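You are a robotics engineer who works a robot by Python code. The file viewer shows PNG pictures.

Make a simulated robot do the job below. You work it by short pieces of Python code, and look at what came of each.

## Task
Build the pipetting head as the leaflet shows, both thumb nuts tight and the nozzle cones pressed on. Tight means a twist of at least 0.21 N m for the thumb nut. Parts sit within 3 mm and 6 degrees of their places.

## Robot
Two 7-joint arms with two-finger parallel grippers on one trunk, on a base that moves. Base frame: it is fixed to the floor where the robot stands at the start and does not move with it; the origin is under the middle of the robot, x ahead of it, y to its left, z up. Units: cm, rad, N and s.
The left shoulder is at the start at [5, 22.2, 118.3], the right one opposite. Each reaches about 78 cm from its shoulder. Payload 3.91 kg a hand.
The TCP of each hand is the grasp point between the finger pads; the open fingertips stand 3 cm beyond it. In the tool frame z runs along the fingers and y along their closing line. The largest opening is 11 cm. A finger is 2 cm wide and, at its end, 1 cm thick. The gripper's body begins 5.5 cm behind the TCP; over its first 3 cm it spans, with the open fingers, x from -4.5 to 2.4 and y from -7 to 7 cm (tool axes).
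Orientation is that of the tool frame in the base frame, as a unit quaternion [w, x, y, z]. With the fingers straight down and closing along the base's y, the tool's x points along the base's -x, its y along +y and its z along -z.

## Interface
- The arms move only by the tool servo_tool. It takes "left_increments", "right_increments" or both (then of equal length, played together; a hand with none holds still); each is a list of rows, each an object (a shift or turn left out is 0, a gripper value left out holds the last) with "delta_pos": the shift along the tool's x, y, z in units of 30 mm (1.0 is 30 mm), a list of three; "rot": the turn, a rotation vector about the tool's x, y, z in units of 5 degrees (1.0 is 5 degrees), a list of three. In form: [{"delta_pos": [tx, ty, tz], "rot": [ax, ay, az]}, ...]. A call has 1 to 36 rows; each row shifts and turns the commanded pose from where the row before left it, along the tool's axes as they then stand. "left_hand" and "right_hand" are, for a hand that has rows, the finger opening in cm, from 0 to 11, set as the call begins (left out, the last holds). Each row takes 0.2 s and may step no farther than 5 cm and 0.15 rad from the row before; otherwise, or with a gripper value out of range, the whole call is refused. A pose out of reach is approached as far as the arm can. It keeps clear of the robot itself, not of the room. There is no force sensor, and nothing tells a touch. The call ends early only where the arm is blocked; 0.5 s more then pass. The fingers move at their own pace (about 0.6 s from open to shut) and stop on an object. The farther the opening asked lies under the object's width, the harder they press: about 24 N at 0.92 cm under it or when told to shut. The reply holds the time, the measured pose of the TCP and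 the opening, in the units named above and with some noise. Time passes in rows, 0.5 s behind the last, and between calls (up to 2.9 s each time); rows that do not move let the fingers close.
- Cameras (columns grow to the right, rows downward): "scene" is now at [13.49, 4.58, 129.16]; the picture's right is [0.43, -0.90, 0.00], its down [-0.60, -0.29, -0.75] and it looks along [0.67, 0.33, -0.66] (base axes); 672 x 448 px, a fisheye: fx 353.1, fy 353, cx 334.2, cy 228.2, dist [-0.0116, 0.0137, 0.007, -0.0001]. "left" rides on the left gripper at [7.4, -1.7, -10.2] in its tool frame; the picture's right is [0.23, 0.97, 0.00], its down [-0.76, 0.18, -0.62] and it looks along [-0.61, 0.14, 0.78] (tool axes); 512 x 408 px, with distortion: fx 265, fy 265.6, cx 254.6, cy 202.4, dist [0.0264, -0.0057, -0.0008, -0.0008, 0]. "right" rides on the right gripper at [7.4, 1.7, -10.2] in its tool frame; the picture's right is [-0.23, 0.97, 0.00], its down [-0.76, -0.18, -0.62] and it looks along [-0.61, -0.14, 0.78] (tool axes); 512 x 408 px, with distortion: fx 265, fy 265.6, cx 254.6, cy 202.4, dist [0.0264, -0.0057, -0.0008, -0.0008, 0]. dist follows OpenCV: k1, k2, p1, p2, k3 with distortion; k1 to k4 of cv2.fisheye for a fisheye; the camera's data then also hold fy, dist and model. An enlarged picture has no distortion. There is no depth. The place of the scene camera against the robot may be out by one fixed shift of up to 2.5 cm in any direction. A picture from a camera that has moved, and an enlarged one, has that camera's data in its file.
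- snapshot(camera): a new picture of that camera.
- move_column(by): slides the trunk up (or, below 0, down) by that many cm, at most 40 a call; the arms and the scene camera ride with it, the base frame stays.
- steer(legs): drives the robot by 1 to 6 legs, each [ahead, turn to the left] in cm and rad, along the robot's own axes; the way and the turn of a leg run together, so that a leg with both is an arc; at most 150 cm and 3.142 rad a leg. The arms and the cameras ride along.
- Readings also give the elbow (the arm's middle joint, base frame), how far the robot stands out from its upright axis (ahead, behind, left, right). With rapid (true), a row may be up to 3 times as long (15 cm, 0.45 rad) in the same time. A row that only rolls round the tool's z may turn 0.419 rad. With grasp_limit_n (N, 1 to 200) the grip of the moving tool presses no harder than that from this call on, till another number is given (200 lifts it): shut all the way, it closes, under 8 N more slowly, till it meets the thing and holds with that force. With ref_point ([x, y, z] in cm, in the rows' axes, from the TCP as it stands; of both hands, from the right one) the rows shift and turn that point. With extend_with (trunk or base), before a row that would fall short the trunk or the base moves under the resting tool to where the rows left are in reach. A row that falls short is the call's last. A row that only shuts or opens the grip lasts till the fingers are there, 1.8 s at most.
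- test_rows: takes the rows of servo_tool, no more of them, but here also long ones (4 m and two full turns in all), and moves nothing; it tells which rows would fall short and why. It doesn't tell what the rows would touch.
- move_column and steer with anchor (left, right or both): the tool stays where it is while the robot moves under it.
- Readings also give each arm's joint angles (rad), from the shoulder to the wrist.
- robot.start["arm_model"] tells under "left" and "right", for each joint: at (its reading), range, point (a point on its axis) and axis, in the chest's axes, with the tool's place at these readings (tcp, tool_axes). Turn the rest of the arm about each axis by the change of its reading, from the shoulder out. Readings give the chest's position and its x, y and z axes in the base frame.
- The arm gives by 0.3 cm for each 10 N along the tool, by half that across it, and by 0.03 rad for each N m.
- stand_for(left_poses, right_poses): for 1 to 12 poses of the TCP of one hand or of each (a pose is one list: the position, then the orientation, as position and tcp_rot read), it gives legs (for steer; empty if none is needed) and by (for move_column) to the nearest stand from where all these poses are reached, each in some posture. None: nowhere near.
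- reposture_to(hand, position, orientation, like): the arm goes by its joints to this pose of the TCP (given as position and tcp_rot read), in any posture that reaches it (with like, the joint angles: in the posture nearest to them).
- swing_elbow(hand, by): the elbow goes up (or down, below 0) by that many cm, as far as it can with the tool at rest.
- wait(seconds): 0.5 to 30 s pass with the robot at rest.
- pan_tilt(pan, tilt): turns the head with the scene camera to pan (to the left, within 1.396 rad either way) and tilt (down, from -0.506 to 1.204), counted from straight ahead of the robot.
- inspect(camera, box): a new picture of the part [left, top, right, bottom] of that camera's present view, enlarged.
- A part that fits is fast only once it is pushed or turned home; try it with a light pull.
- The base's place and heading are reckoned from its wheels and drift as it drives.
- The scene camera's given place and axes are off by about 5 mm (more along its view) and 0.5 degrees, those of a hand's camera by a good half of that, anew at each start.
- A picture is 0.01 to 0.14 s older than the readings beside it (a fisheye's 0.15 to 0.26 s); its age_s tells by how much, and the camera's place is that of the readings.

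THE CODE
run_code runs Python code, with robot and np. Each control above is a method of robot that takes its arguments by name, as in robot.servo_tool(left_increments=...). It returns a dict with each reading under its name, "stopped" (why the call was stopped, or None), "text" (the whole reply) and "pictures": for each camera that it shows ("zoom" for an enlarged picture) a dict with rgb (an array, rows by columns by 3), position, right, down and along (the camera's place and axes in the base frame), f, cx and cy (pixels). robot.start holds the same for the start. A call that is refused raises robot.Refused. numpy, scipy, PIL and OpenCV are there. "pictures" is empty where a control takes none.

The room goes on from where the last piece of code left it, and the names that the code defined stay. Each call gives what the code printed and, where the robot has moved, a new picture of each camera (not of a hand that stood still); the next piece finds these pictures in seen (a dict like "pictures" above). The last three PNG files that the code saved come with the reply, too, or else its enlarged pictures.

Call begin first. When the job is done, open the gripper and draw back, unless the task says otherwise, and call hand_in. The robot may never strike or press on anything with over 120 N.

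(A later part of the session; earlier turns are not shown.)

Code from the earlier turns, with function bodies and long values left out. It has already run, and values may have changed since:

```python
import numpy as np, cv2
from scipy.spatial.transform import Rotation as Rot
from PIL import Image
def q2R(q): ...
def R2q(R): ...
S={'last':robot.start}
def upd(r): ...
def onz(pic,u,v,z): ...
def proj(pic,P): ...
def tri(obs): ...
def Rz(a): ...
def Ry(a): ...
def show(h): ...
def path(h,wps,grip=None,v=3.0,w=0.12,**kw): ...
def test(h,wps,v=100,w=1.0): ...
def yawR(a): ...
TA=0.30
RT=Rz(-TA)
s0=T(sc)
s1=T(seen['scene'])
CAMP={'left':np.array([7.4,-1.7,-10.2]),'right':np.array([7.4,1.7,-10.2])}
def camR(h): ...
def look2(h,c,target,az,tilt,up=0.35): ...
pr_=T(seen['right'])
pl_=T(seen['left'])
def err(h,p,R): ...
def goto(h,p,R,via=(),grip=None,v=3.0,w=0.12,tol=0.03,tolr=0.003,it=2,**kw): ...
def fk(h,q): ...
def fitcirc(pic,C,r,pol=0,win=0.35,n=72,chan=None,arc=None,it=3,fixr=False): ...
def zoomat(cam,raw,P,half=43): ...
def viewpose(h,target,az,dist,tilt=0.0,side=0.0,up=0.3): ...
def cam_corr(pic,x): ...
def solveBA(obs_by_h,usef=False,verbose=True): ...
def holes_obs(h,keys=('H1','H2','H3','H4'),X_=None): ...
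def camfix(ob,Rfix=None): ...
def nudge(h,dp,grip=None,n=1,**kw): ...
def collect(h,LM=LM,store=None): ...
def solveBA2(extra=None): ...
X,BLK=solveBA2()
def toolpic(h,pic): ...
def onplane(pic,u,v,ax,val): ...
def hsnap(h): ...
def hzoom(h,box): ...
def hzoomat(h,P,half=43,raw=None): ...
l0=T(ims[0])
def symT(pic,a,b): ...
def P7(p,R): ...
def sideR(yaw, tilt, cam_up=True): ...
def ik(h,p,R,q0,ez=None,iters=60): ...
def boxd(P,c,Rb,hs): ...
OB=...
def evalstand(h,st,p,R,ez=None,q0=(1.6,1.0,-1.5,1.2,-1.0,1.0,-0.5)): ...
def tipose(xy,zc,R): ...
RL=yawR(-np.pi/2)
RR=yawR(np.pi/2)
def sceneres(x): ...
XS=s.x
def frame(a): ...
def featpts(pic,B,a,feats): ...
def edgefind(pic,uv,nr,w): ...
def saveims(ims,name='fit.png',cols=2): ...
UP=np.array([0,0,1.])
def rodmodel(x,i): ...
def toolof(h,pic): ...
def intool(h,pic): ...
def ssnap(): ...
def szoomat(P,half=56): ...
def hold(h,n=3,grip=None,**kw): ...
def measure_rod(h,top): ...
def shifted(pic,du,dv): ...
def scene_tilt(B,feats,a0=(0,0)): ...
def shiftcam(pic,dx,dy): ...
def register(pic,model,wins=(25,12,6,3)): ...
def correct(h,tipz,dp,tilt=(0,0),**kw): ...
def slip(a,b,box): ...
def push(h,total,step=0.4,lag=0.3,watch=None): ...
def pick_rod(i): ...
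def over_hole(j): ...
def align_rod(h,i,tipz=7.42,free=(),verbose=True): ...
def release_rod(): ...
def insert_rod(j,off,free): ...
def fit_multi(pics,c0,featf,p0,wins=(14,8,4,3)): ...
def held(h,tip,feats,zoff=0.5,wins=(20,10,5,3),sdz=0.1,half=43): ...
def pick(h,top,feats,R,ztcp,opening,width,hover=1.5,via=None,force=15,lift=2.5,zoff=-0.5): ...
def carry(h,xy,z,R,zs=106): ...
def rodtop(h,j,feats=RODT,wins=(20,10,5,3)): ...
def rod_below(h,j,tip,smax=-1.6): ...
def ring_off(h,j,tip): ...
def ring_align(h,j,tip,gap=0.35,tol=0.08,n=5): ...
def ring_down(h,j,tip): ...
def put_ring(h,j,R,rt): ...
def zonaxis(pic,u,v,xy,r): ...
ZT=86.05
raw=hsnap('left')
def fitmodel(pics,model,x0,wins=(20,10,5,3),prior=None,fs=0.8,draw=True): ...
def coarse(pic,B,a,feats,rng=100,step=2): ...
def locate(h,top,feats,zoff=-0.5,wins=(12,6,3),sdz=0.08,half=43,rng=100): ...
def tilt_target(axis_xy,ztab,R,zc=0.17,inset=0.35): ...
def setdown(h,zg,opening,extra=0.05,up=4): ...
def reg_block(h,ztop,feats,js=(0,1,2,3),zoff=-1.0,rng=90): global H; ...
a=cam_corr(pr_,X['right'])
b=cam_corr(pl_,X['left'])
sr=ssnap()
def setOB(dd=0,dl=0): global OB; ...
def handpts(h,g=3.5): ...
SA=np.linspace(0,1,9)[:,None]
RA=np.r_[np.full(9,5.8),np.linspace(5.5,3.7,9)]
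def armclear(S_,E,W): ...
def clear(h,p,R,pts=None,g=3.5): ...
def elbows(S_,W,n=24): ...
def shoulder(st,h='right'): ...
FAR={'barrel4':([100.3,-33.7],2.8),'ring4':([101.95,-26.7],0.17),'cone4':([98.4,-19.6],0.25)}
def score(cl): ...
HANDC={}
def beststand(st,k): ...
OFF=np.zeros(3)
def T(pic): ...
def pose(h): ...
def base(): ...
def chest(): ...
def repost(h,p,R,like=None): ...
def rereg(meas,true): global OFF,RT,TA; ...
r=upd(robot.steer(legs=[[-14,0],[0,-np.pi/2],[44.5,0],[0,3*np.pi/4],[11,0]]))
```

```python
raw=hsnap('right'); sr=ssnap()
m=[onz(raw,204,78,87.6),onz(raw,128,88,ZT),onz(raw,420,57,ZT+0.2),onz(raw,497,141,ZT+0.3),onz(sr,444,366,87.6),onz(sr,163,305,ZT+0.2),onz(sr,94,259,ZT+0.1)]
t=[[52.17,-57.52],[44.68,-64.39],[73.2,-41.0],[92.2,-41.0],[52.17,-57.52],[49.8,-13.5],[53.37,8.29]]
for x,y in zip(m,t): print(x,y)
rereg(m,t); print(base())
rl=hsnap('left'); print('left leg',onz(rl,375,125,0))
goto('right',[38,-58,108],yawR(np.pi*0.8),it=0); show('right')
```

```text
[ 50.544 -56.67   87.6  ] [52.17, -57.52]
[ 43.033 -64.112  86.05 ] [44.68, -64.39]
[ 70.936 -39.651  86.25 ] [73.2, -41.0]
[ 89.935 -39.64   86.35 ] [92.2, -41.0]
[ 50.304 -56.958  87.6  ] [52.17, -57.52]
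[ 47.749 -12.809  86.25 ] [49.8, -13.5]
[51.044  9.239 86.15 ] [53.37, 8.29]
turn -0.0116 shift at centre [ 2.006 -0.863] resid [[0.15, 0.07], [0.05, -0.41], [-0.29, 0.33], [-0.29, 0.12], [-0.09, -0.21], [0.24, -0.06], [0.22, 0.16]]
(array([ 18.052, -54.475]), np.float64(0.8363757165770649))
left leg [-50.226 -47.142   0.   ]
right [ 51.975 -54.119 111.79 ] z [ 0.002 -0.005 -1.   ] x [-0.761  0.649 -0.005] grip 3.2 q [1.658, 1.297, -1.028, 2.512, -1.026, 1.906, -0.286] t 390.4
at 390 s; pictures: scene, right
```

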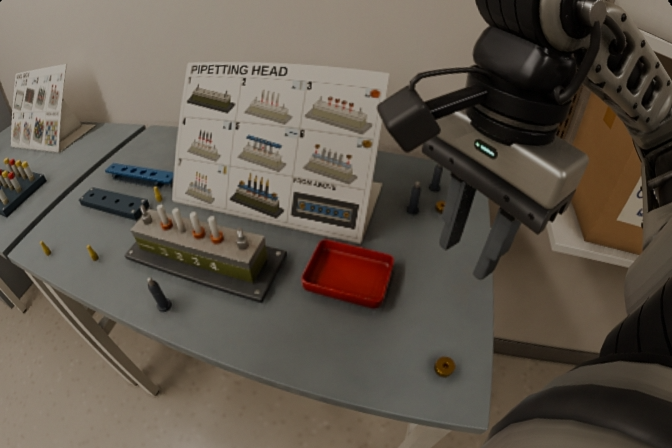

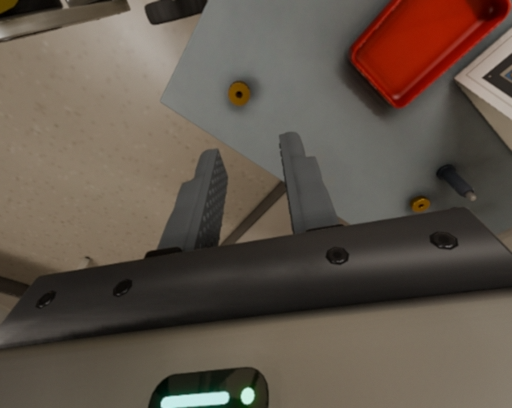

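```python
for st in [(28,-35.5,0.785,110),(28,-35.5,0.785,106),(30,-34,0.6,110),(30,-34,0.6,106),(26.5,-37,1.0,110),(33,-32,0.35,108),(28,-35.5,0.785,114)]:
    print(st,shoulder(st),round(np.hypot(st[0]-48.5,st[1]+60.5),1))
    for k in ('barrel4','ring4','cone4'): print('   ',k,beststand(st,k))
rl=hsnap('left'); Image.fromarray(rl['rgb']).save('a.png')
```

```text
(28, -35.5, 0.785, 110) [ 47.243 -47.684 110.   ] 32.3
    barrel4 (4.75, np.float64(0.9), np.float64(1.12), 105, array([ 66.4, -67.9,  99.4]), {'leaf': 5.3, 'foot': 3.0, 'wedge': 3.6, 'wall': 3.3, 'shelf': 7.0, 'tray': 12.0, 'table': 3.3})
    ring4 (2.34, np.float64(1.0), np.float64(0.96), 75, array([ 73.7, -61.3, 109.1]), {'leaf': 2.8, 'foot': 1.8, 'wedge': 1.0, 'wall': 0.8, 'shelf': 7.6, 'tray': 15.5, 'table': 2.1})
    cone4 (1.87, np.float64(1.5), np.float64(1.04), 120, array([ 73.3, -54.6,  97.4]), {'leaf': 2.2, 'foot': 1.1, 'wedge': 0.4, 'wall': 0.9, 'shelf': 14.1, 'tray': 5.8, 'table': 1.5})
(28, -35.5, 0.785, 106) [ 47.243 -47.684 106.   ] 32.3
    barrel4 (4.75, np.float64(0.9), np.float64(1.12), 45, array([ 70.3, -63.1, 117. ]), {'leaf': 5.3, 'foot': 3.0, 'wedge': 3.6, 'wall': 3.3, 'shelf': 7.6, 'tray': 15.3, 'table': 3.3})
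    ring4 (2.48, np.float64(0.9), np.float64(0.96), 105, array([ 72. , -62.2,  97.9]), {'leaf': 2.5, 'foot': 1.8, 'wedge': 1.0, 'wall': 1.4, 'shelf': 7.5, 'tray': 9.4, 'table': 2.1})
    cone4 (2.3, np.float64(1.5), np.float64(0.96), 105, array([ 75.1, -55.8,  99.1]), {'leaf': 2.3, 'foot': 1.8, 'wedge': 1.1, 'wall': 0.9, 'shelf': 12.6, 'tray': 7.8, 'table': 2.2})
(30, -34, 0.6, 110) [ 46.673 -49.516 110.   ] 32.3
    barrel4 (4.75, np.float64(0.9), np.float64(1.12), 30, array([ 72.5, -59.2, 121.3]), {'leaf': 5.3, 'foot': 3.0, 'wedge': 3.6, 'wall': 3.3, 'shelf': 10.0, 'tray': 15.3, 'table': 3.3})
    ring4 (2.34, np.float64(1.0), np.float64(0.96), 75, array([ 73.9, -61.6, 109. ]), {'leaf': 2.9, 'foot': 1.8, 'wedge': 1.0, 'wall': 0.8, 'shelf': 7.3, 'tray': 15.5, 'table': 2.1})
    cone4 (1.87, np.float64(1.5), np.float64(1.04), 120, array([ 73.4, -54.7,  97.9]), {'leaf': 2.2, 'foot': 1.1, 'wedge': 0.4, 'wall': 0.9, 'shelf': 14.1, 'tray': 6.2, 'table': 1.5})
(30, -34, 0.6, 106) [ 46.673 -49.516 106.   ] 32.3
    barrel4 (4.75, np.float64(0.9), np.float64(1.12), 45, array([ 70.6, -63.7, 116.8]), {'leaf': 5.3, 'foot': 3.0, 'wedge': 3.6, 'wall': 3.3, 'shelf': 6.9, 'tray': 15.3, 'table': 3.3})
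    ring4 (2.51, np.float64(0.9), np.float64(0.96), 105, array([ 72.3, -62.4,  98. ]), {'leaf': 2.6, 'foot': 1.8, 'wedge': 1.0, 'wall': 1.4, 'shelf': 7.1, 'tray': 9.7, 'table': 2.1})
    cone4 (2.24, np.float64(1.5), np.float64(0.96), 105, array([ 75. , -55.7,  99.4]), {'leaf': 2.2, 'foot': 1.8, 'wedge': 1.1, 'wall': 0.9, 'shelf': 12.7, 'tray': 8.1, 'table': 2.2})
(26.5, -37, 1.0, 110) [ 47.899 -44.798 110.   ] 32.2
    barrel4 (4.75, np.float64(0.9), np.float64(1.12), 105, array([ 65.3, -66.5,  99.3]), {'leaf': 5.3, 'foot': 3.0, 'wedge': 3.6, 'wall': 3.3, 'shelf': 8.5, 'tray': 11.3, 'table': 3.3})
    ring4 (2.34, np.float64(1.0), np.float64(0.96), 75, array([ 73.1, -60.7, 109.3]), {'leaf': 2.6, 'foot': 1.8, 'wedge': 1.0, 'wall': 0.8, 'shelf': 8.4, 'tray': 15.3, 'table': 2.1})
    cone4 (1.87, np.float64(1.5), np.float64(1.04), 120, array([ 73. , -54.1,  96.9]), {'leaf': 2.0, 'foot': 1.1, 'wedge': 0.4, 'wall': 0.9, 'shelf': 14.7, 'tray': 5.0, 'table': 1.5})
(33, -32, 0.35, 108) [ 45.316 -51.158 108.   ] 32.4
    barrel4 (4.75, np.float64(0.9), np.float64(1.12), 45, array([ 70.8, -63.7, 117.1]), {'leaf': 5.3, 'foot': 3.0, 'wedge': 3.6, 'wall': 3.3, 'shelf': 6.8, 'tray': 15.3, 'table': 3.3})
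    ring4 (2.34, np.float64(1.0), np.float64(0.96), 75, array([ 73.3, -61.5, 107.8]), {'leaf': 2.9, 'foot': 1.8, 'wedge': 1.0, 'wall': 0.8, 'shelf': 7.6, 'tray': 14.8, 'table': 2.1})
    cone4 (1.87, np.float64(1.5), np.float64(1.04), 120, array([ 73.1, -54.2,  97.5]), {'leaf': 2.0, 'foot': 1.1, 'wedge': 0.4, 'wall': 0.9, 'shelf': 14.6, 'tray': 5.6, 'table': 1.5})
(28, -35.5, 0.785, 114) [ 47.243 -47.684 114.   ] 32.3
    barrel4 (4.75, np.float64(0.9), np.float64(1.12), 120, array([ 64.4, -65.3,  97.2]), {'leaf': 5.3, 'foot': 3.0, 'wedge': 3.6, 'wall': 3.3, 'shelf': 9.8, 'tray': 10.0, 'table': 3.3})
    ring4 (2.34, np.float64(1.0), np.float64(0.96), 75, array([ 73.9, -60.6, 110.8]), {'leaf': 2.6, 'foot': 1.8, 'wedge': 1.0, 'wall': 0.8, 'shelf': 8.2, 'tray': 16.1, 'table': 2.1})
    cone4 (1.75, np.float64(1.4), np.float64(1.04), 105, array([ 73.3, -56.3, 102.5]), {'leaf': 1.8, 'foot': 1.1, 'wedge': 0.4, 'wall': 1.6, 'shelf': 12.5, 'tray': 10.4, 'table': 1.5})
at 390 s; pictures: a.png
```

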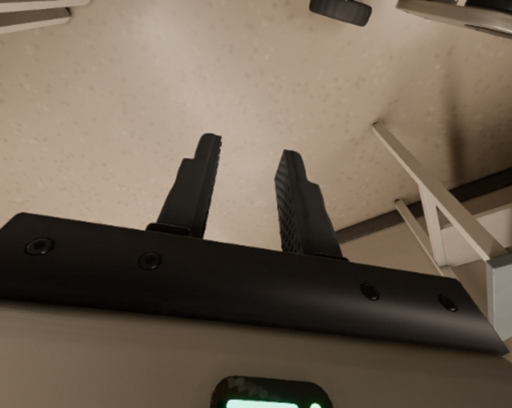

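```python
def drive_to(xy,maxd=100):
    b,hd=base(); v=np.array(xy)-b; a=(np.arctan2(v[1],v[0])-hd+np.pi)%(2*np.pi)-np.pi
    r=upd(robot.steer(legs=[[0,float(a)]])); 
    b,hd=base(); v=np.array(xy)-b
    r=upd(robot.steer(legs=[[float(v@[np.cos(hd),np.sin(hd)]),0]])); print(base(),r['stopped']); return r
r=upd(robot.steer(legs=[[-5,0]])); print(base(),r['stopped'])
r=drive_to([21,-40.3])
if not r['stopped']: r=drive_to([28.5,-34.5])
upd(robot.pan_tilt(pan=-0.55,tilt=0.8)); show('right')
```

```text
(array([ 14.931, -58.229]), np.float64(0.8403757165770649)) None
(array([ 20.938, -40.623]), np.float64(1.248375716577065)) None
(array([ 26.273, -36.521]), np.float64(0.669375716577065)) stopped in leg 1: the robot was blocked (the scanner: something stands in the base's way); the commanded pose is now the measured one
right [ 59.901 -41.418 111.71 ] z [-0.001 -0.004 -1.   ] x [-0.644  0.765 -0.003] grip 3.2 q [1.656, 1.299, -1.026, 2.51, -1.028, 1.908, -0.288] t 402.7
at 403 s; pictures: scene, right, left
```

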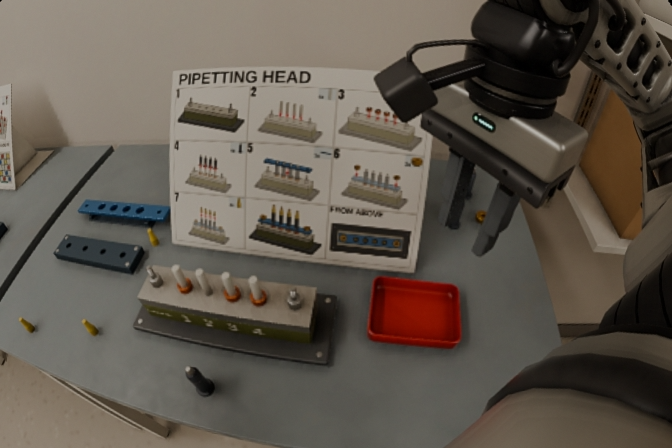

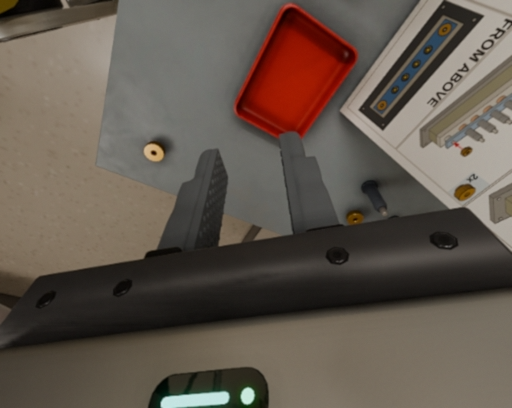

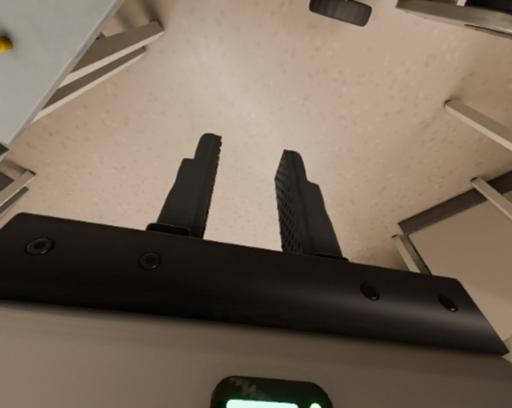

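```python
raw=hsnap('right'); sr=ssnap()
m=[onz(raw,154,152,87.6),onz(raw,96,165,ZT),onz(raw,340,110,ZT+0.2),onz(sr,204,387,ZT+0.3),onz(sr,93,332,ZT+0.1),onz(sr,415,272,ZT+0.1),onz(sr,172,245,ZT+0.1)]
t=[[52.17,-57.52],[44.68,-64.39],[73.2,-41.0],[49.8,-13.5],[53.37,8.29],[73.2,-41.0],[73.2,1.2]]
for x,y in zip(m,t): print(x,y)
rereg(m,t); b,hd=base(); print(b,hd, 'leg in robot frame',(Rz(-hd)@np.r_[np.array([48.5,-60.5])-b,0])[:2])
print(S['last']['text'])
for hd_ in (hd,0.9,1.1):
  for z in (110,106):
    st=(b[0],b[1],hd_,z); print(st,shoulder(st))
    for k in ('ring4','cone4'): print('   ',k,beststand(st,k))
```

```text
[ 51.949 -57.856  87.6  ] [52.17, -57.52]
[ 44.286 -65.225  86.05 ] [44.68, -64.39]
[ 72.623 -41.174  86.25 ] [73.2, -41.0]
[ 49.926 -13.785  86.35 ] [49.8, -13.5]
[53.698  8.182 86.15 ] [53.37, 8.29]
[ 73.427 -41.582  86.15 ] [73.2, -41.0]
[73.959  1.313 86.15 ] [73.2, 1.2]
turn 0.0087 shift at centre [-0.036  0.316] resid [[-0.01, -0.09], [-0.12, -0.65], [-0.52, 0.25], [-0.05, -0.06], [-0.04, 0.15], [0.29, -0.15], [0.45, 0.55]]
[ 26.295 -36.498] 0.6780483248833722 leg in robot frame [  2.237 -32.622]
t: 402.7
left_position: [26.15, 9.51, 112.91]
left_tcp_rot: [0.001, 0.957, -0.291, 0.001]
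left_grip_width: 3.22
left_joint angles: [1.78, 1.318, -1.182, 2.388, -1.08, 1.918, -0.401]
left_elbow: [-0.67, 12.78, 121.04]
right_position: [67.33, -21.62, 111.71]
right_tcp_rot: [0.001, 0.276, 0.961, -0.002]
right_grip_width: 3.2
right_joint angles: [1.656, 1.299, -1.026, 2.51, -1.028, 1.908, -0.288]
right_elbow: [83.76, -43.07, 120.48]
trunk travel left (down, up): [-42.7, 5.5]
robot x, y, heading: [33.82, -27.27, 0.981]
stands out: [31.6, 29.3, 57.0, 56.7]
chest position: [33.81, -26.92, 118.45]
chest axes: [[0.557, 0.8305, 0.0], [-0.8305, 0.557, 0.0], [0.0, 0.0, 1.0]]
head pan, tilt: [-0.548, 0.801]
(np.float64(26.295097305095528), np.float64(-36.4976335824605), np.float64(0.6780483248833722), 110) [ 44.127 -50.666 110.   ]
    ring4 (2.34, np.float64(1.0), np.float64(0.96), 75, array([ 72.3, -60.2, 108.5]), {'leaf': 2.5, 'foot': 1.8, 'wedge': 1.0, 'wall': 0.8, 'shelf': 9.1, 'tray': 14.7, 'table': 2.1})
    cone4 (1.29, np.float64(1.4), np.float64(1.04), 105, array([ 72.2, -55.1, 101.1]), {'leaf': 1.3, 'foot': 1.1, 'wedge': 0.4, 'wall': 1.6, 'shelf': 13.9, 'tray': 8.6, 'table': 1.5})
(np.float64(26.295097305095528), np.float64(-36.4976335824605), np.float64(0.6780483248833722), 106) [ 44.127 -50.666 106.   ]
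    ring4 (2.34, np.float64(1.0), np.float64(0.96), 75, array([ 72.2, -60.8, 106.7]), {'leaf': 2.7, 'foot': 1.8, 'wedge': 1.0, 'wall': 0.8, 'shelf': 8.7, 'tray': 13.8, 'table': 2.1})
    cone4 (1.87, np.float64(1.4), np.float64(1.04), 105, array([ 72.6, -55.9,  98.9]), {'leaf': 1.9, 'foot': 1.1, 'wedge': 0.4, 'wall': 1.6, 'shelf': 13.1, 'tray': 7.4, 'table': 1.5})
(np.float64(26.295097305095528), np.float64(-36.4976335824605), 0.9, 110) [ 46.809 -46.393 110.   ]
    ring4 (2.34, np.float64(1.0), np.float64(0.96), 75, array([ 73. , -60.6, 109.1]), {'leaf': 2.6, 'foot': 1.8, 'wedge': 1.0, 'wall': 0.8, 'shelf': 8.5, 'tray': 15.2, 'table': 2.1})
    cone4 (1.87, np.float64(1.5), np.float64(1.04), 105, array([ 73.8, -55. , 100.6]), {'leaf': 2.0, 'foot': 1.1, 'wedge': 0.4, 'wall': 0.9, 'shelf': 13.6, 'tray': 8.7, 'table': 1.5})
(np.float64(26.295097305095528), np.float64(-36.4976335824605), 0.9, 106) [ 46.809 -46.393 106.   ]
    ring4 (2.34, np.float64(1.0), np.float64(0.96), 75, array([ 72.7, -61.1, 107.3]), {'leaf': 2.8, 'foot': 1.8, 'wedge': 1.0, 'wall': 0.8, 'shelf': 8.1, 'tray': 12.9, 'table': 2.1})
    cone4 (1.87, np.float64(1.5), np.float64(1.04), 120, array([ 73.4, -54.4,  95.1]), {'leaf': 2.5, 'foot': 1.1, 'wedge': 0.4, 'wall': 0.9, 'shelf': 14.4, 'tray': 4.0, 'table': 1.5})
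(np.float64(26.295097305095528), np.float64(-36.4976335824605), 1.1, 110) [ 48.366 -42.121 110.   ]
    ring4 (2.34, np.float64(1.0), np.float64(0.96), 90, array([ 71.2, -60.5, 104.7]), {'leaf': 2.7, 'foot': 1.8, 'wedge': 1.0, 'wall': 0.8, 'shelf': 9.3, 'tray': 12.4, 'table': 2.1})
    cone4 (1.87, np.float64(1.5), np.float64(1.04), 105, array([ 73.5, -54.7, 100.2]), {'leaf': 1.9, 'foot': 1.1, 'wedge': 0.4, 'wall': 0.9, 'shelf': 14.0, 'tray': 8.1, 'table': 1.5})
(np.float64(26.295097305095528), np.float64(-36.4976335824605), 1.1, 106) [ 48.366 -42.121 106.   ]
    ring4 (2.34, np.float64(1.0), np.float64(0.96), 75, array([ 72. , -60.2, 107.6]), {'leaf': 2.5, 'foot': 1.8, 'wedge': 1.0, 'wall': 0.8, 'shelf': 9.2, 'tray': 12.4, 'table': 2.1})
    cone4 (1.87, np.float64(1.5), np.float64(1.04), 120, array([ 73.1, -53.8,  94.2]), {'leaf': 2.4, 'foot': 1.1, 'wedge': 0.4, 'wall': 0.9, 'shelf': 15.0, 'tray': 2.9, 'table': 1.5})
at 403 s; pictures: none, as the robot has not moved
```

```python
def armstate(h):
    c,Rc=chest(); t,Rt,pts,ax=fk(h,S['last'][h+'_joint angles']); return c+pts@Rc.T
def clr(h='right'):
    p,R=pose(h); pts=armstate(h); cl=clear(h,p,R,pts,S['last'][h+'_grip_width']); print('elbow',pts[3].round(1),{k:round(v,1) for k,v in cl.items()}); return cl
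RO=yawR(-np.pi/2)
wps=[(np.array([70,-52,108.]),yawR(0.8)),(np.array([76,-54,106.]),yawR(-0.6)),(np.array([84,-53,104.]),RO)]
t=test('right',wps+[(np.array([85,-48.6,100.]),RO),(np.array([85,-48.6,92.4]),RO)],v=4,w=0.3); print(t); assert 'every' in t
path('right',wps,grip=8,v=2); show('right'); clr()
BARF=[('s',-6.1,-2.3,0.88,0.88,16),('a',-6.99,1.255,-75,75,18),('a',0,0.256,0,340,16)]
ZBT=93.2
x,q,im,p,R=locate('right',[85,-48.6,ZBT],BARF,zoff=-3.5,half=55); print(x,q); b2=x.copy(); saveims([im])
```

```text
every row is in reach
right [ 83.874 -52.966 103.91 ] z [-0.002 -0.001 -1.   ] x [ 0.001 -1.     0.001] grip 8.03 q [1.302, 1.614, -1.171, 1.775, -1.531, 1.698, 2.414] t 409.9
elbow [ 63.6 -73.1 119.2] {'leaf': 7.5, 'foot': 18.6, 'wedge': 23.1, 'wall': 15.0, 'shelf': 5.9, 'tray': 15.6, 'table': 23.3}
[ 84.841 -48.492  93.185] 0.5606060606060606
at 410 s; pictures: scene, right, fit.png
```

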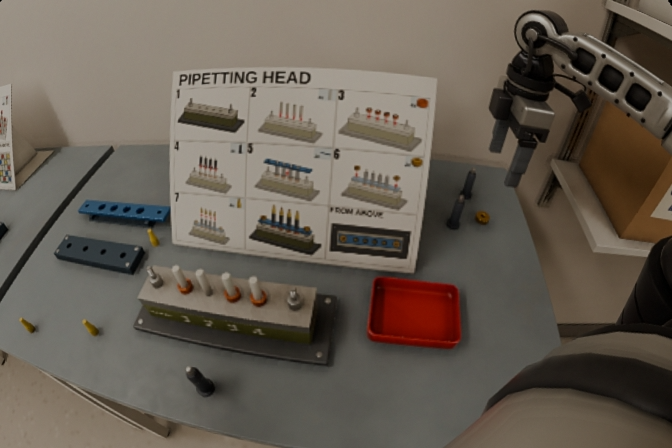

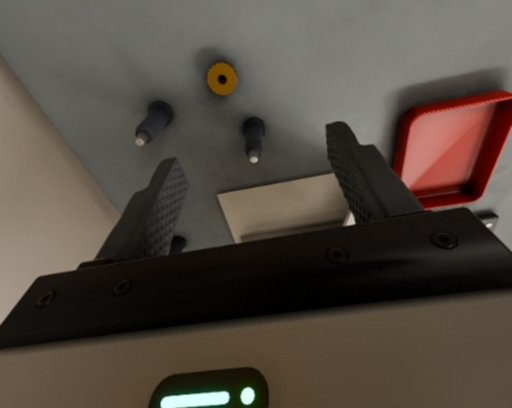

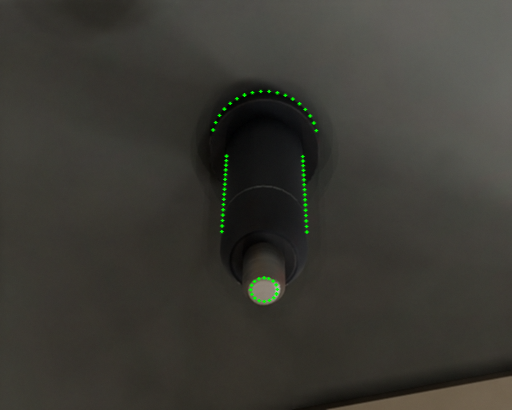

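```python
raw=hsnap('right'); sr=ssnap()
print('foot',onz(raw,217,194,ZT+0.3),'nut2',onz(raw,222,78,87.6),'b3',onz(raw,139,141,ZBT))
print('shelf',tri([(cam_corr(s1,XS),617,228),(sr,598,256)]),tri([(cam_corr(s1,XS),566,160),(sr,550,160)]))
def pick_barrel(h,top,R,opening=4.0,zt=89.3,lift=3):
    goto(h,[top[0],top[1],ZBT+4.3],R,grip=opening,v=1.5,it=0)
    x,q,im,p,Rt=locate(h,[top[0],top[1],ZBT],BARF,zoff=-3.3,half=55,rng=50); print(x,round(q,2),p); saveims([im])
    assert q>0.35 and np.linalg.norm(x[:2]-top[:2])<0.7
    nudge(h,[x[0]-p[0],x[1]-p[1],-0.5]); nudge(h,[0,0,zt+3+0.5-p[2]],n=5)
    x,q,im2,p,Rt=locate(h,[x[0],x[1],ZBT],BARF,zoff=-3.3,half=55,rng=30); print(x,round(q,2),p); saveims([im,im2])
    if q>0.35 and 0.08<np.linalg.norm(x[:2]-p[:2])<0.6: nudge(h,[x[0]-p[0],x[1]-p[1],0])
    hold(h,5,grip=0,grasp_limit_n=15); show(h); zg=pose(h)[0][2]
    assert abs(S['last'][h+'_grip_width']-1.72)<0.25
    nudge(h,[0,0,lift],n=3); return zg
zg=pick_barrel('right',b2,RO); clr()
```

```text
foot [ 91.594 -40.939  86.35 ] nut2 [ 86.453 -54.398  87.6  ] b3 [ 93.881 -52.438  93.2  ]
shelf (array([ 81.699, -81.188,  86.508]), [0.8431126037529458, 0.8431126037529779]) (array([104.742, -75.111,  91.96 ]), [0.3882950363303946, 0.388295036330392])
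[ 84.938 -48.467  93.321] 0.56 [ 84.944 -48.43   97.515]
[ 85.043 -48.504  93.321] 0.47 [ 84.98  -48.505  92.402]
right [ 84.88  -48.607  92.46 ] z [ 0.001  0.006 -1.   ] x [-0.006 -1.    -0.006] grip 1.72 q [1.1, 1.463, -1.295, 1.716, -1.646, 1.384, 2.503] t 415.5
elbow [ 66.3 -70.5 117.2] {'leaf': 1.9, 'foot': 9.3, 'wedge': 14.9, 'wall': 13.9, 'shelf': 6.0, 'tray': 12.6, 'table': 14.9}
at 417 s; pictures: scene, right, fit.png
```

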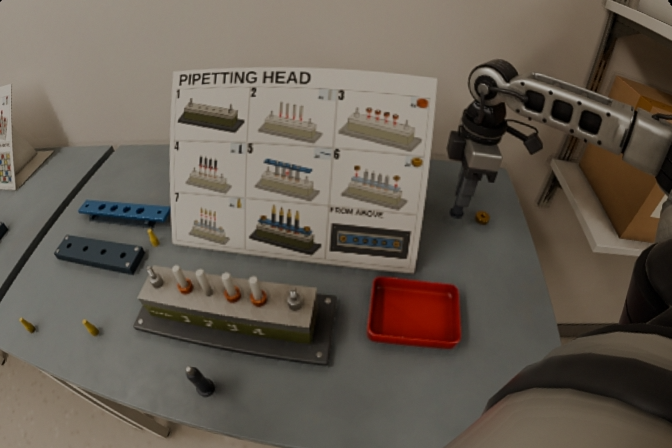

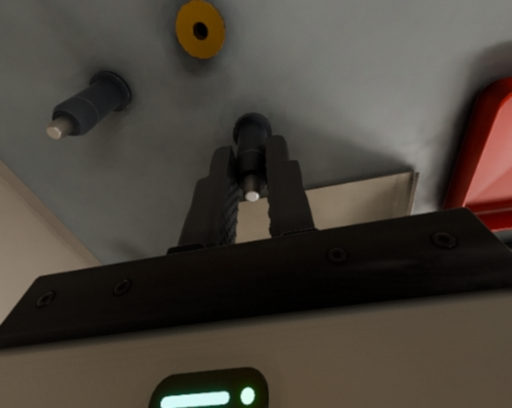

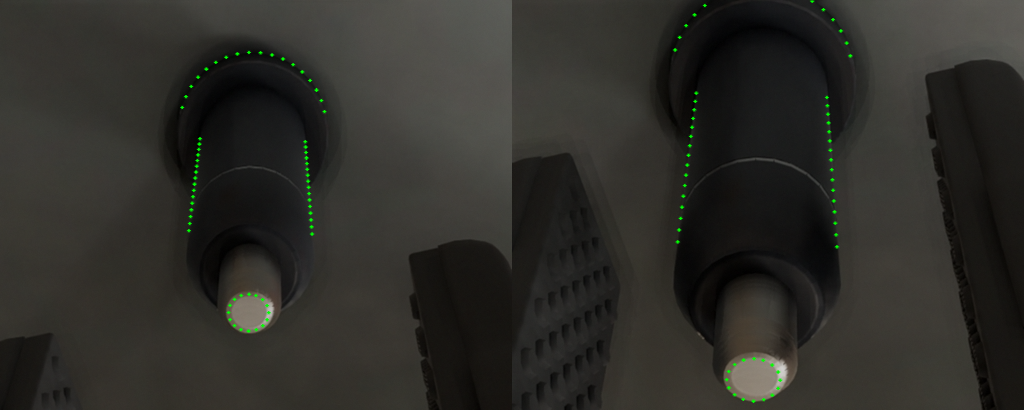

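```python
def stage_front(zg,xy,Rf=RR,opening=3.6):
    p,R=pose('right')
    wps=[(np.array([p[0]-2,min(p[1],-53),103.]),R),(np.array([74,-50,106.]),yawR(0.0)),(np.array([62,-34,107.]),Rf),(np.array([xy[0]+2,xy[1],106.5]),Rf),(np.array([xy[0],xy[1],102.]),Rf)]
    t=test('right',wps+[(np.array([xy[0],xy[1],zg]),Rf)],v=4,w=0.3); print(t); assert 'every' in t
    path('right',wps,v=2); goto('right',[xy[0],xy[1],zg+1.5],Rf,v=1.5,it=0); show('right')
    setdown('right',zg,opening,up=8)
stage_front(zg,(50.3,-5.5))
x,q,im,p,R=locate('right',[50.3,-5.5,ZBT],BARF,zoff=-3.5,half=55); print(x,q); B2=x.copy(); saveims([im])
```

```text
every row is in reach
right [50.347 -5.806 93.9  ] z [ 0.002 -0.003 -1.   ] x [-0.002  1.    -0.003] grip 1.72 q [1.457, -0.016, -1.627, 1.51, -1.679, 1.513, 0.635] t 429.3
right [50.357 -5.641 92.38 ] z [ 0.002 -0.003 -1.   ] x [-0.002  1.    -0.003] grip 1.72 q [1.431, -0.017, -1.649, 1.497, -1.703, 1.489, 0.628] t 431.1
[50.327 -5.597 93.27 ] 0.6666666666666666
at 435 s; pictures: scene, right, fit.png
```

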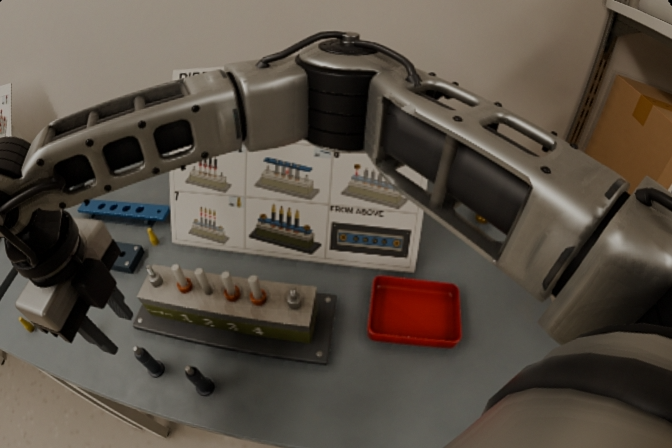

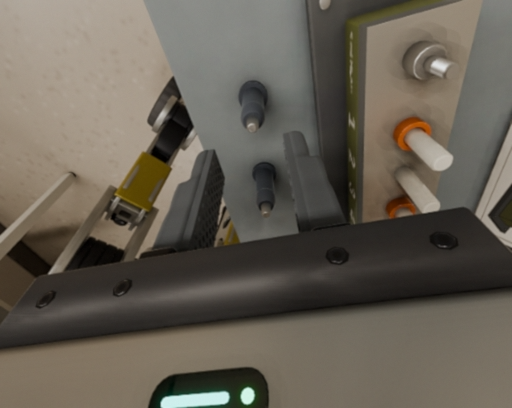

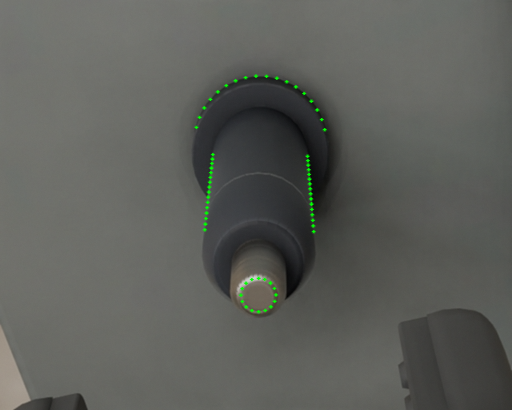

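```python
def go_back_right(xy,z,R=RO):
    p,R0=pose('right')
    wps=[(np.array([p[0]+1,p[1],106.]),R0),(np.array([62,-34,107.]),RR),(np.array([74,-51,106.]),yawR(0.0)),(np.array([xy[0]-4,min(xy[1],-53),104.]),R),(np.array([xy[0],xy[1],z]),R)]
    t=test('right',wps,v=4,w=0.3); print(t); assert 'every' in t
    path('right',wps,v=2.5); show('right'); clr()
go_back_right((93.9,-52.4),102.)
x,q,im,p,R=locate('right',[93.9,-52.4,ZBT],BARF,zoff=-3.5,half=55); print(x,q); b3=x.copy(); saveims([im])
assert q>0.4
zg=pick_barrel('right',b3,RO); clr()
stage_front(zg,(50.5,-21.0))
x,q,im,p,R=locate('right',[50.5,-21,ZBT],BARF,zoff=-3.5,half=55); print(x,q); B3=x.copy(); saveims([im])
```

```text
every row is in reach
right [ 93.767 -52.59  101.77 ] z [-0.012 -0.001 -1.   ] x [-0.004 -1.     0.001] grip 3.58 q [1.435, 1.328, -1.33, 1.244, -1.63, 1.672, 2.161] t 444.8
elbow [ 69.2 -66.8 118.2] {'leaf': 7.1, 'foot': 16.7, 'wedge': 21.5, 'wall': 5.0, 'shelf': 5.4, 'tray': 22.8, 'table': 21.1}
[ 94.05  -52.286  93.21 ] 0.5
[ 94.277 -52.399  93.237] 0.55 [ 94.182 -52.018  97.525]
[ 94.038 -52.322  93.176] 0.47 [ 94.009 -52.297  92.03 ]
right [ 94.158 -52.513  92.3  ] z [ 0.006  0.002 -1.   ] x [ 0.008 -1.    -0.002] grip 1.73 q [1.271, 1.311, -1.414, 1.222, -1.599, 1.414, 2.149] t 449.6
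elbow [ 69.  -66.8 116.2] {'leaf': 7.4, 'foot': 12.3, 'wedge': 18.6, 'wall': 4.8, 'shelf': 5.4, 'tray': 19.9, 'table': 14.7}
every row is in reach
right [ 50.382 -20.809  93.56 ] z [-0.    -0.003 -1.   ] x [ 0.004  1.    -0.003] grip 1.73 q [1.433, 0.384, -1.649, 2.183, -1.747, 1.539, 0.918] t 461.8
right [ 50.39  -20.854  92.16 ] z [ 0.001 -0.002 -1.   ] x [ 0.004  1.    -0.002] grip 1.73 q [1.407, 0.382, -1.677, 2.171, -1.789, 1.52, 0.911] t 463.7
[ 50.317 -20.75   93.244] 0.696969696969697
at 467 s; pictures: scene, right, fit.png
```

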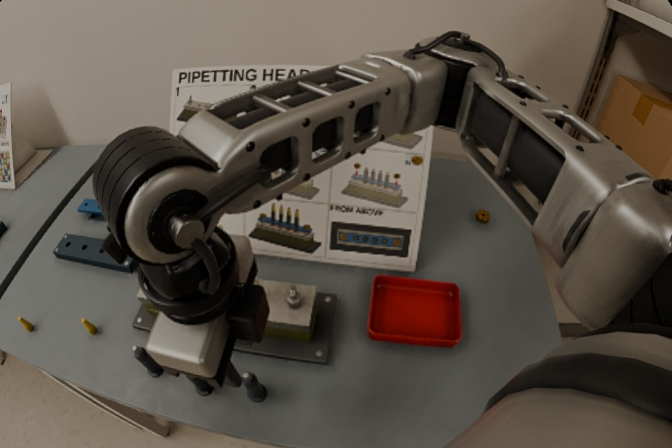

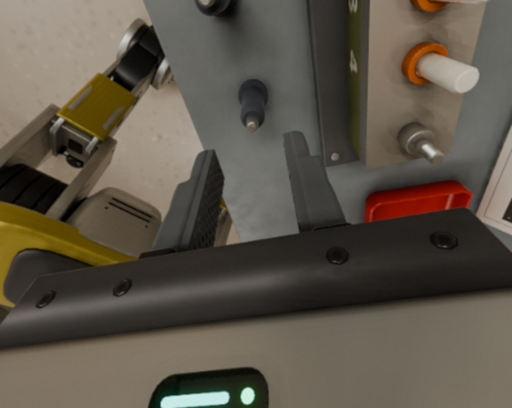

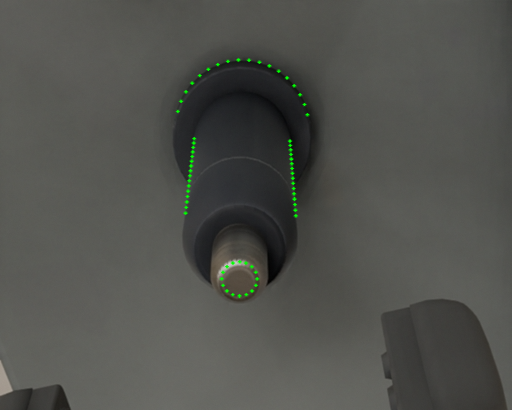

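```python
NUTF=[('a',0,1.362,105,255,24),('a',-1.089,1.362,-60,60,16),('a',0,0.445,0,340,18)]
go_back_right((86.45,-54.4),100.)
pick('right',[86.45,-54.4,87.62],NUTF,RO,89.5,4.4,2.7,lift=3)
zg=pose('right')[0][2]-3
wps=[(np.array([80,-55,96.]),RO),(np.array([70,-56,95.]),yawR(-0.6)),(np.array([70,-56,91.]),yawR(-0.6))]
t=test('right',wps,v=4,w=0.3); print(t); assert 'every' in t
path('right',wps[:2],v=2); goto('right',wps[2][0],wps[2][1],v=1,it=0); setdown('right',zg,4.2,up=6)
x,q,im,p,R=locate('right',[70,-56,87.62],NUTF); print(x,q); N2=x.copy(); saveims([im])
```

```text
every row is in reach
right [ 86.62 -54.17  99.84] z [-0.006  0.008 -1.   ] x [ 0.005 -1.    -0.008] grip 3.61 q [1.292, 1.578, -1.265, 1.649, -1.559, 1.595, 2.316] t 476.5
elbow [ 64.3 -72.4 118.1] {'leaf': 7.6, 'foot': 16.3, 'wedge': 21.9, 'wall': 12.2, 'shelf': 5.1, 'tray': 16.3, 'table': 19.2}
part [ 86.654 -54.28   87.637] 0.72 tool [ 86.478 -54.352  96.135]
part [ 86.716 -54.287  87.657] 0.53 tool [ 86.602 -54.213  92.26 ]
Traceback (most recent call last):
  File "code83", line 3, in <module>
    pick('right',[86.45,-54.4,87.62],NUTF,RO,89.5,4.4,2.7,lift=3)
    ~~~~^^^^^^^^^^^^^^^^^^^^^^^^^^^^^^^^^^^^^^^^^^^^^^^^^^^^^^^^^
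  File "code53", line 10, in pick
    assert q>0.6 and np.linalg.norm(x-top)<1.0
           ^^^^^^^^^^^^^^^^^^^^^^^^^^^^^^^^^^^
AssertionError
at 479 s; pictures: scene, right, fit.png
```

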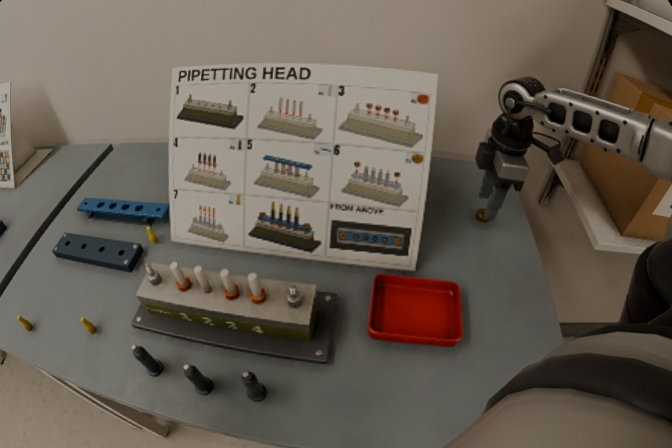

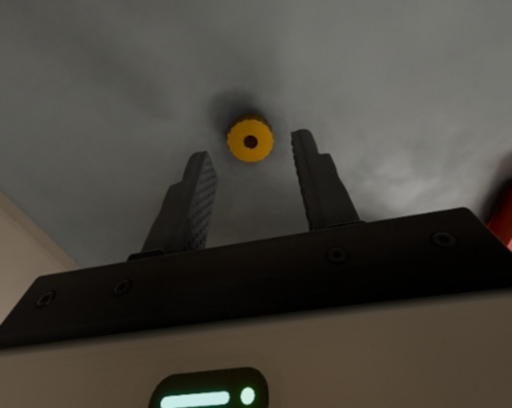

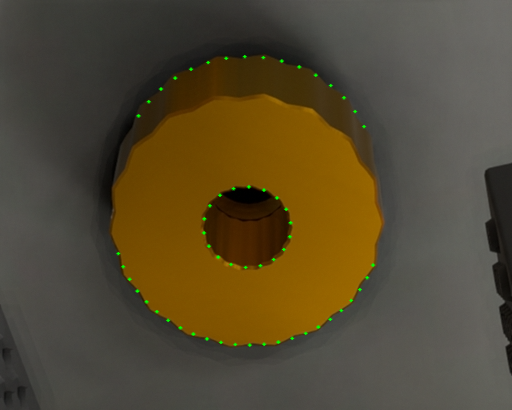

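```python
def finish_pick(h,top,feats,ztcp,width,force=15,lift=2.5,zoff=-0.5,qmin=0.35):
    top=np.array(top,float)
    x,q,im,p,Rt=locate(h,top,feats,zoff,rng=50); print('part',x,round(q,2),'tool',p); saveims([im])
    assert q>qmin and np.linalg.norm(x-top)<0.8
    dz=(ztcp-top[2])+x[2]-p[2]
    if np.linalg.norm(x[:2]-p[:2])>0.25: nudge(h,[x[0]-p[0],x[1]-p[1],0]); nudge(h,[0,0,dz+0.6],n=4)
    else: nudge(h,[x[0]-p[0],x[1]-p[1],dz+0.6],n=4)
    x2,q,im2,p,Rt=locate(h,[x[0],x[1],top[2]],feats,zoff,rng=30); print('part',x2,round(q,2),'tool',p)
    saveims([im,im2])
    assert q>qmin and np.linalg.norm(x2-x)<0.5
    nudge(h,[x2[0]-p[0],x2[1]-p[1],(ztcp-top[2])+x2[2]-p[2]],n=2)
    hold(h,5,grip=0,grasp_limit_n=force); show(h); zg=pose(h)[0][2]
    assert abs(S['last'][h+'_grip_width']-width)<0.3
    nudge(h,[0,0,lift],n=3); return zg
def pick(h,top,feats,R,ztcp,opening,width,hover=1.5,force=15,lift=2.5,zoff=-0.5,qmin=0.35):
    top=np.array(top,float); p=pose(h)[0]; zh=top[2]+3+hover
    goto(h,[top[0],top[1],zh+4],R,via=[(np.array([p[0],p[1],max(p[2],zh+4)]),pose(h)[1])],grip=opening,v=2,it=0)
    x,q,im,p,Rt=locate(h,top,feats,zoff); print('part',x,round(q,2),'tool',p); saveims([im])
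    assert q>qmin+0.1 and np.linalg.norm(x-top)<1.5
    goto(h,[x[0],x[1],zh],R,v=1.0,it=0)
    return finish_pick(h,[x[0],x[1],top[2]],feats,ztcp,width,force,lift,zoff,qmin)
zg=finish_pick('right',[86.7,-54.29,87.62],NUTF,89.5,2.7,lift=3)
wps=[(np.array([80,-55,96.]),RO),(np.array([70,-56,95.]),yawR(-0.6)),(np.array([70,-56,91.]),yawR(-0.6))]
t=test('right',wps,v=4,w=0.3); print(t); assert 'every' in t
path('right',wps[:2],v=2); goto('right',wps[2][0],wps[2][1],v=1,it=0); setdown('right',zg,4.2,up=6)
x,q,im,p,R=locate('right',[70,-56,87.62],NUTF); print(x,q); N2=x.copy(); saveims([im])
```

```text
part [ 86.716 -54.287  87.657] 0.53 tool [ 86.602 -54.213  92.26 ]
part [ 86.613 -54.308  87.609] 0.53 tool [ 86.787 -54.275  90.122]
right [ 86.584 -54.42   89.45 ] z [-0.003  0.    -1.   ] x [ 0.004 -1.    -0.   ] grip 2.68 q [1.103, 1.536, -1.398, 1.602, -1.593, 1.279, 2.313] t 482.4
every row is in reach
right [ 69.947 -55.925  89.53 ] z [-0.001 -0.002 -1.   ] x [ 0.824 -0.566  0.   ] grip 2.68 q [1.119, 1.934, -1.616, 2.285, -1.77, 1.117, 1.672] t 489.5
[ 70.    -55.693  87.668] 0.7586206896551724
at 493 s; pictures: scene, right, fit.png
```

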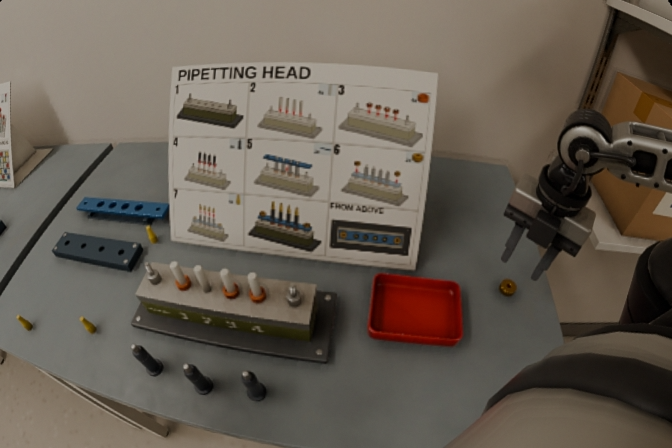

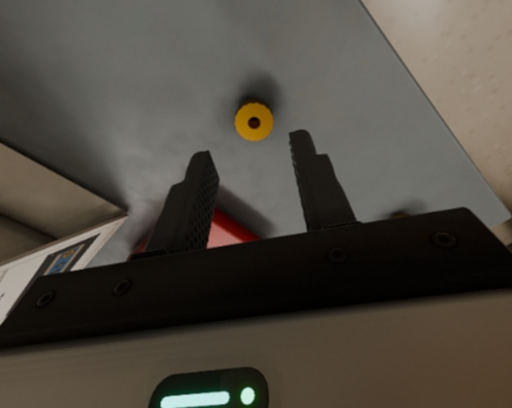

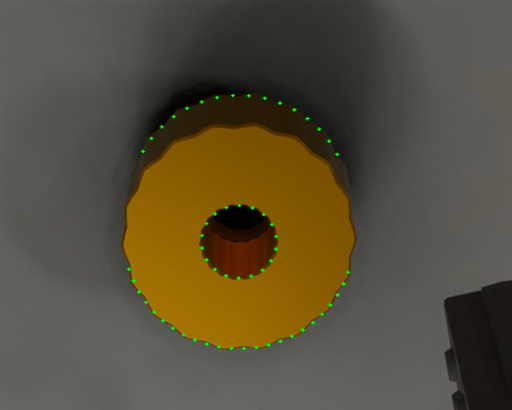

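```python
OB['shelf']=(np.array([94.5,-126,120]),np.eye(3),np.array([14,50,40]))
def curstand():
    c,Rc=chest(); return (c[0],c[1],np.arctan2(Rc[1,0],Rc[0,0]),c[2])
st=curstand(); print(st)
def tilt_target2(axis_xy,ztab,R,zc,ahead=0.0):
    """low fingertip corner zc above the table and 'ahead' beyond the part's axis"""
    e=R[:,2].copy(); e[2]=0; e/=np.linalg.norm(e)
    return np.r_[axis_xy[:2],ztab+zc]+ahead*e-R@np.array([-1.0,0,2.9])
for yaw in (0.8,1.0,1.2):
    for tilt in (0.6,0.8,1.0):
        R=sideR(yaw,tilt); p=tilt_target2([100.3,-33.7],ZT,R,3.0,0.0)
        for ez in (-3,-10):
            q,e,pts,cl=evalstand('right',st,p,R,ez)
            print(yaw,tilt,round(e,2),q.round(2),pts[3].round(0),{k:round(v,1) for k,v in cl.items() if k in('leaf','wall','table','shelf')})
```

```text
(np.float64(26.443672246433103), np.float64(-35.98878636884276), np.float64(0.677068514818161), np.float64(117.80999999999997))
0.8 0.6 0.0 [ 1.38  1.11 -1.63  1.26 -1.6   0.72  0.04] [ 72. -61. 115.] {'leaf': 0.4, 'wall': 1.9, 'shelf': 11.4, 'table': 8.0}
0.8 0.6 0.0 [ 0.86  1.02 -0.79  1.26 -1.93  0.99 -0.03] [ 70. -61. 108.] {'leaf': 0.6, 'wall': 1.9, 'shelf': 12.6, 'table': 8.0}
0.8 0.8 0.0 [ 1.35  1.21 -1.7   1.38 -1.69  0.43  0.14] [ 71. -64. 115.] {'leaf': 1.1, 'wall': 2.9, 'shelf': 9.9, 'table': 6.3}
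0.8 0.8 0.0 [ 0.71  1.11 -0.77  1.38 -1.92  0.7   0.02] [ 69. -64. 108.] {'leaf': 1.1, 'wall': 2.9, 'shelf': 11.0, 'table': 6.3}
0.8 1.0 0.0 [ 1.34  1.25 -1.82  1.44 -2.17  0.12  0.62] [ 70. -65. 115.] {'leaf': 2.5, 'wall': 3.1, 'shelf': 9.4, 'table': 4.6}
0.8 1.0 0.0 [ 0.57  1.17 -0.77  1.44 -1.96  0.38  0.08] [ 67. -66. 108.] {'leaf': 2.5, 'wall': 3.1, 'shelf': 10.6, 'table': 4.6}
1.0 0.6 0.0 [ 1.38  1.1  -1.64  1.15 -1.33  0.75 -0.38] [ 72. -61. 115.] {'leaf': 2.2, 'wall': 0.8, 'shelf': 11.7, 'table': 8.0}
1.0 0.6 0.0 [ 0.88  1.   -0.77  1.15 -1.76  1.03 -0.37] [ 71. -60. 108.] {'leaf': 2.4, 'wall': 0.8, 'shelf': 12.9, 'table': 8.0}
1.0 0.8 0.0 [ 1.36  1.19 -1.72  1.25 -1.13  0.47 -0.55] [ 71. -63. 115.] {'leaf': 3.8, 'wall': 1.7, 'shelf': 10.2, 'table': 6.3}
1.0 0.8 0.0 [ 0.74  1.1  -0.76  1.25 -1.59  0.75 -0.45] [ 69. -63. 108.] {'leaf': 3.8, 'wall': 1.7, 'shelf': 11.2, 'table': 6.3}
1.0 1.0 0.0 [ 1.36  1.23 -1.84  1.3  -0.39  0.25 -1.25] [ 70. -64. 115.] {'leaf': 5.7, 'wall': 2.5, 'shelf': 9.6, 'table': 4.6}
1.0 1.0 0.0 [ 0.62  1.16 -0.77  1.3  -1.28  0.47 -0.7 ] [ 68. -65. 108.] {'leaf': 5.7, 'wall': 2.5, 'shelf': 10.7, 'table': 4.6}
1.2 0.6 0.0 [ 1.4   1.05 -1.67  1.01 -1.09  0.84 -0.77] [ 72. -59. 115.] {'leaf': 3.5, 'wall': -0.2, 'shelf': 12.6, 'table': 8.0}
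1.2 0.6 0.0 [ 0.92  0.95 -0.74  1.01 -1.64  1.12 -0.7 ] [ 71. -59. 108.] {'leaf': 3.6, 'wall': -0.2, 'shelf': 13.9, 'table': 8.0}
1.2 0.8 0.0 [ 1.39  1.13 -1.76  1.08 -0.74  0.64 -1.05] [ 72. -62. 115.] {'leaf': 6.4, 'wall': 0.4, 'shelf': 11.0, 'table': 6.3}
1.2 0.8 0.0 [ 0.81  1.05 -0.78  1.08 -1.36  0.89 -0.85] [ 70. -62. 108.] {'leaf': 6.5, 'wall': 0.4, 'shelf': 11.9, 'table': 6.3}
1.2 1.0 0.0 [ 1.4   1.16 -1.92  1.09 -0.13  0.55 -1.58] [ 71. -63. 115.] {'leaf': 8.4, 'wall': 1.0, 'shelf': 10.5, 'table': 4.6}
1.2 1.0 0.0 [ 0.73  1.11 -0.83  1.09 -0.96  0.7  -1.15] [ 69. -64. 108.] {'leaf': 8.4, 'wall': 1.0, 'shelf': 11.1, 'table': 4.6}
at 493 s; pictures: none, as the robot has not moved
```

```python
from scipy.spatial.transform import Slerp
LIM={'leaf':1.0,'foot':0.3,'wedge':0.2,'wall':0.6,'shelf':1.5,'tray':1.5,'table':0.8}
def predict(h,p,R):
    c,Rc=chest(); pts0=armstate(h)
    q,e,pts=ik(h,Rc.T@(p-c),Rc.T@R,S['last'][h+'_joint angles'],pts0[3,2]-c[2]); pts=c+pts@Rc.T
    return q,e,clear(h,p,R,pts,S['last'][h+'_grip_width'])
def guarded(h,p1,R1,step=2.5,astep=0.2,v=1.0,lim=LIM,grip=None,quiet=True):
    p1=np.array(p1,float)
    for k in range(60):
        p,R=pose(h); rv=Rot.from_matrix(R.T@R1).as_rotvec()
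        n=int(np.ceil(max(np.linalg.norm(p1-p)/step,np.linalg.norm(rv)/astep,1e-6)))
        pn=p+(p1-p)/n; Rn=R@Rot.from_rotvec(rv/n).as_matrix()
        q,e,cl=predict(h,pn,Rn); cur=clear(h,p,R,armstate(h),S['last'][h+'_grip_width'])
        bad={k_:round(v_,2) for k_,v_ in cl.items() if v_<lim[k_] and v_<cur[k_]-0.05}
        if bad or e>0.3: print('guard: would be',bad,'ik',round(e,2),'at',pn); clr(h); return False
        r=path(h,[(pn,Rn)],v=v,w=0.07,grip=grip)
        if r['stopped'] or np.linalg.norm(pose(h)[0]-pn)>0.8: print('short',r['text']); return False
        if not quiet: clr(h)
        if n==1: break
    show(h); clr(h); return True
RB=sideR(0.95,0.8); pb=tilt_target2([100.3,-33.7],ZT,RB,3.0,0.0); print(pb)
path('right',[(np.array([78,-55,101.]),yawR(0.3)@Ry(0.4))],v=2,grip=4.5); show('right'); clr()
ok=guarded('right',[90,-49,100.],RB,step=4,astep=0.3,v=2)
raw=hsnap('right'); print([proj(raw,np.r_[FAR[k][0],ZT+1]) for k in FAR])
Z1=hzoom('right',[100,0,400,240])
```

```text
[ 99.495 -34.825  91.788]
right [ 78.083 -55.001 101.1  ] z [ 0.376  0.115 -0.919] x [0.878 0.272 0.394] grip 4.55 q [1.262, 2.07, -1.346, 2.302, -1.751, 1.117, 0.695] t 495.5
elbow [ 52.  -78.7 122. ] {'leaf': 10.4, 'foot': 16.2, 'wedge': 21.3, 'wall': 21.8, 'shelf': 14.0, 'tray': 12.3, 'table': 18.3}
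right [ 90.265 -48.876 100.03 ] z [ 0.422  0.587 -0.691] x [0.399 0.564 0.722] grip 4.55 q [1.351, 1.806, -1.553, 1.806, -1.223, 0.609, -0.48] t 499.6
elbow [ 58.9 -76.1 118.9] {'leaf': 5.7, 'foot': 12.3, 'wedge': 16.1, 'wall': 11.3, 'shelf': 7.8, 'tray': 15.4, 'table': 14.5}
[array([241.673,  39.946]), array([208.111,  -8.992]), array([145.172, -20.235])]
at 500 s; pictures: scene, right, 947_zoom.png
```

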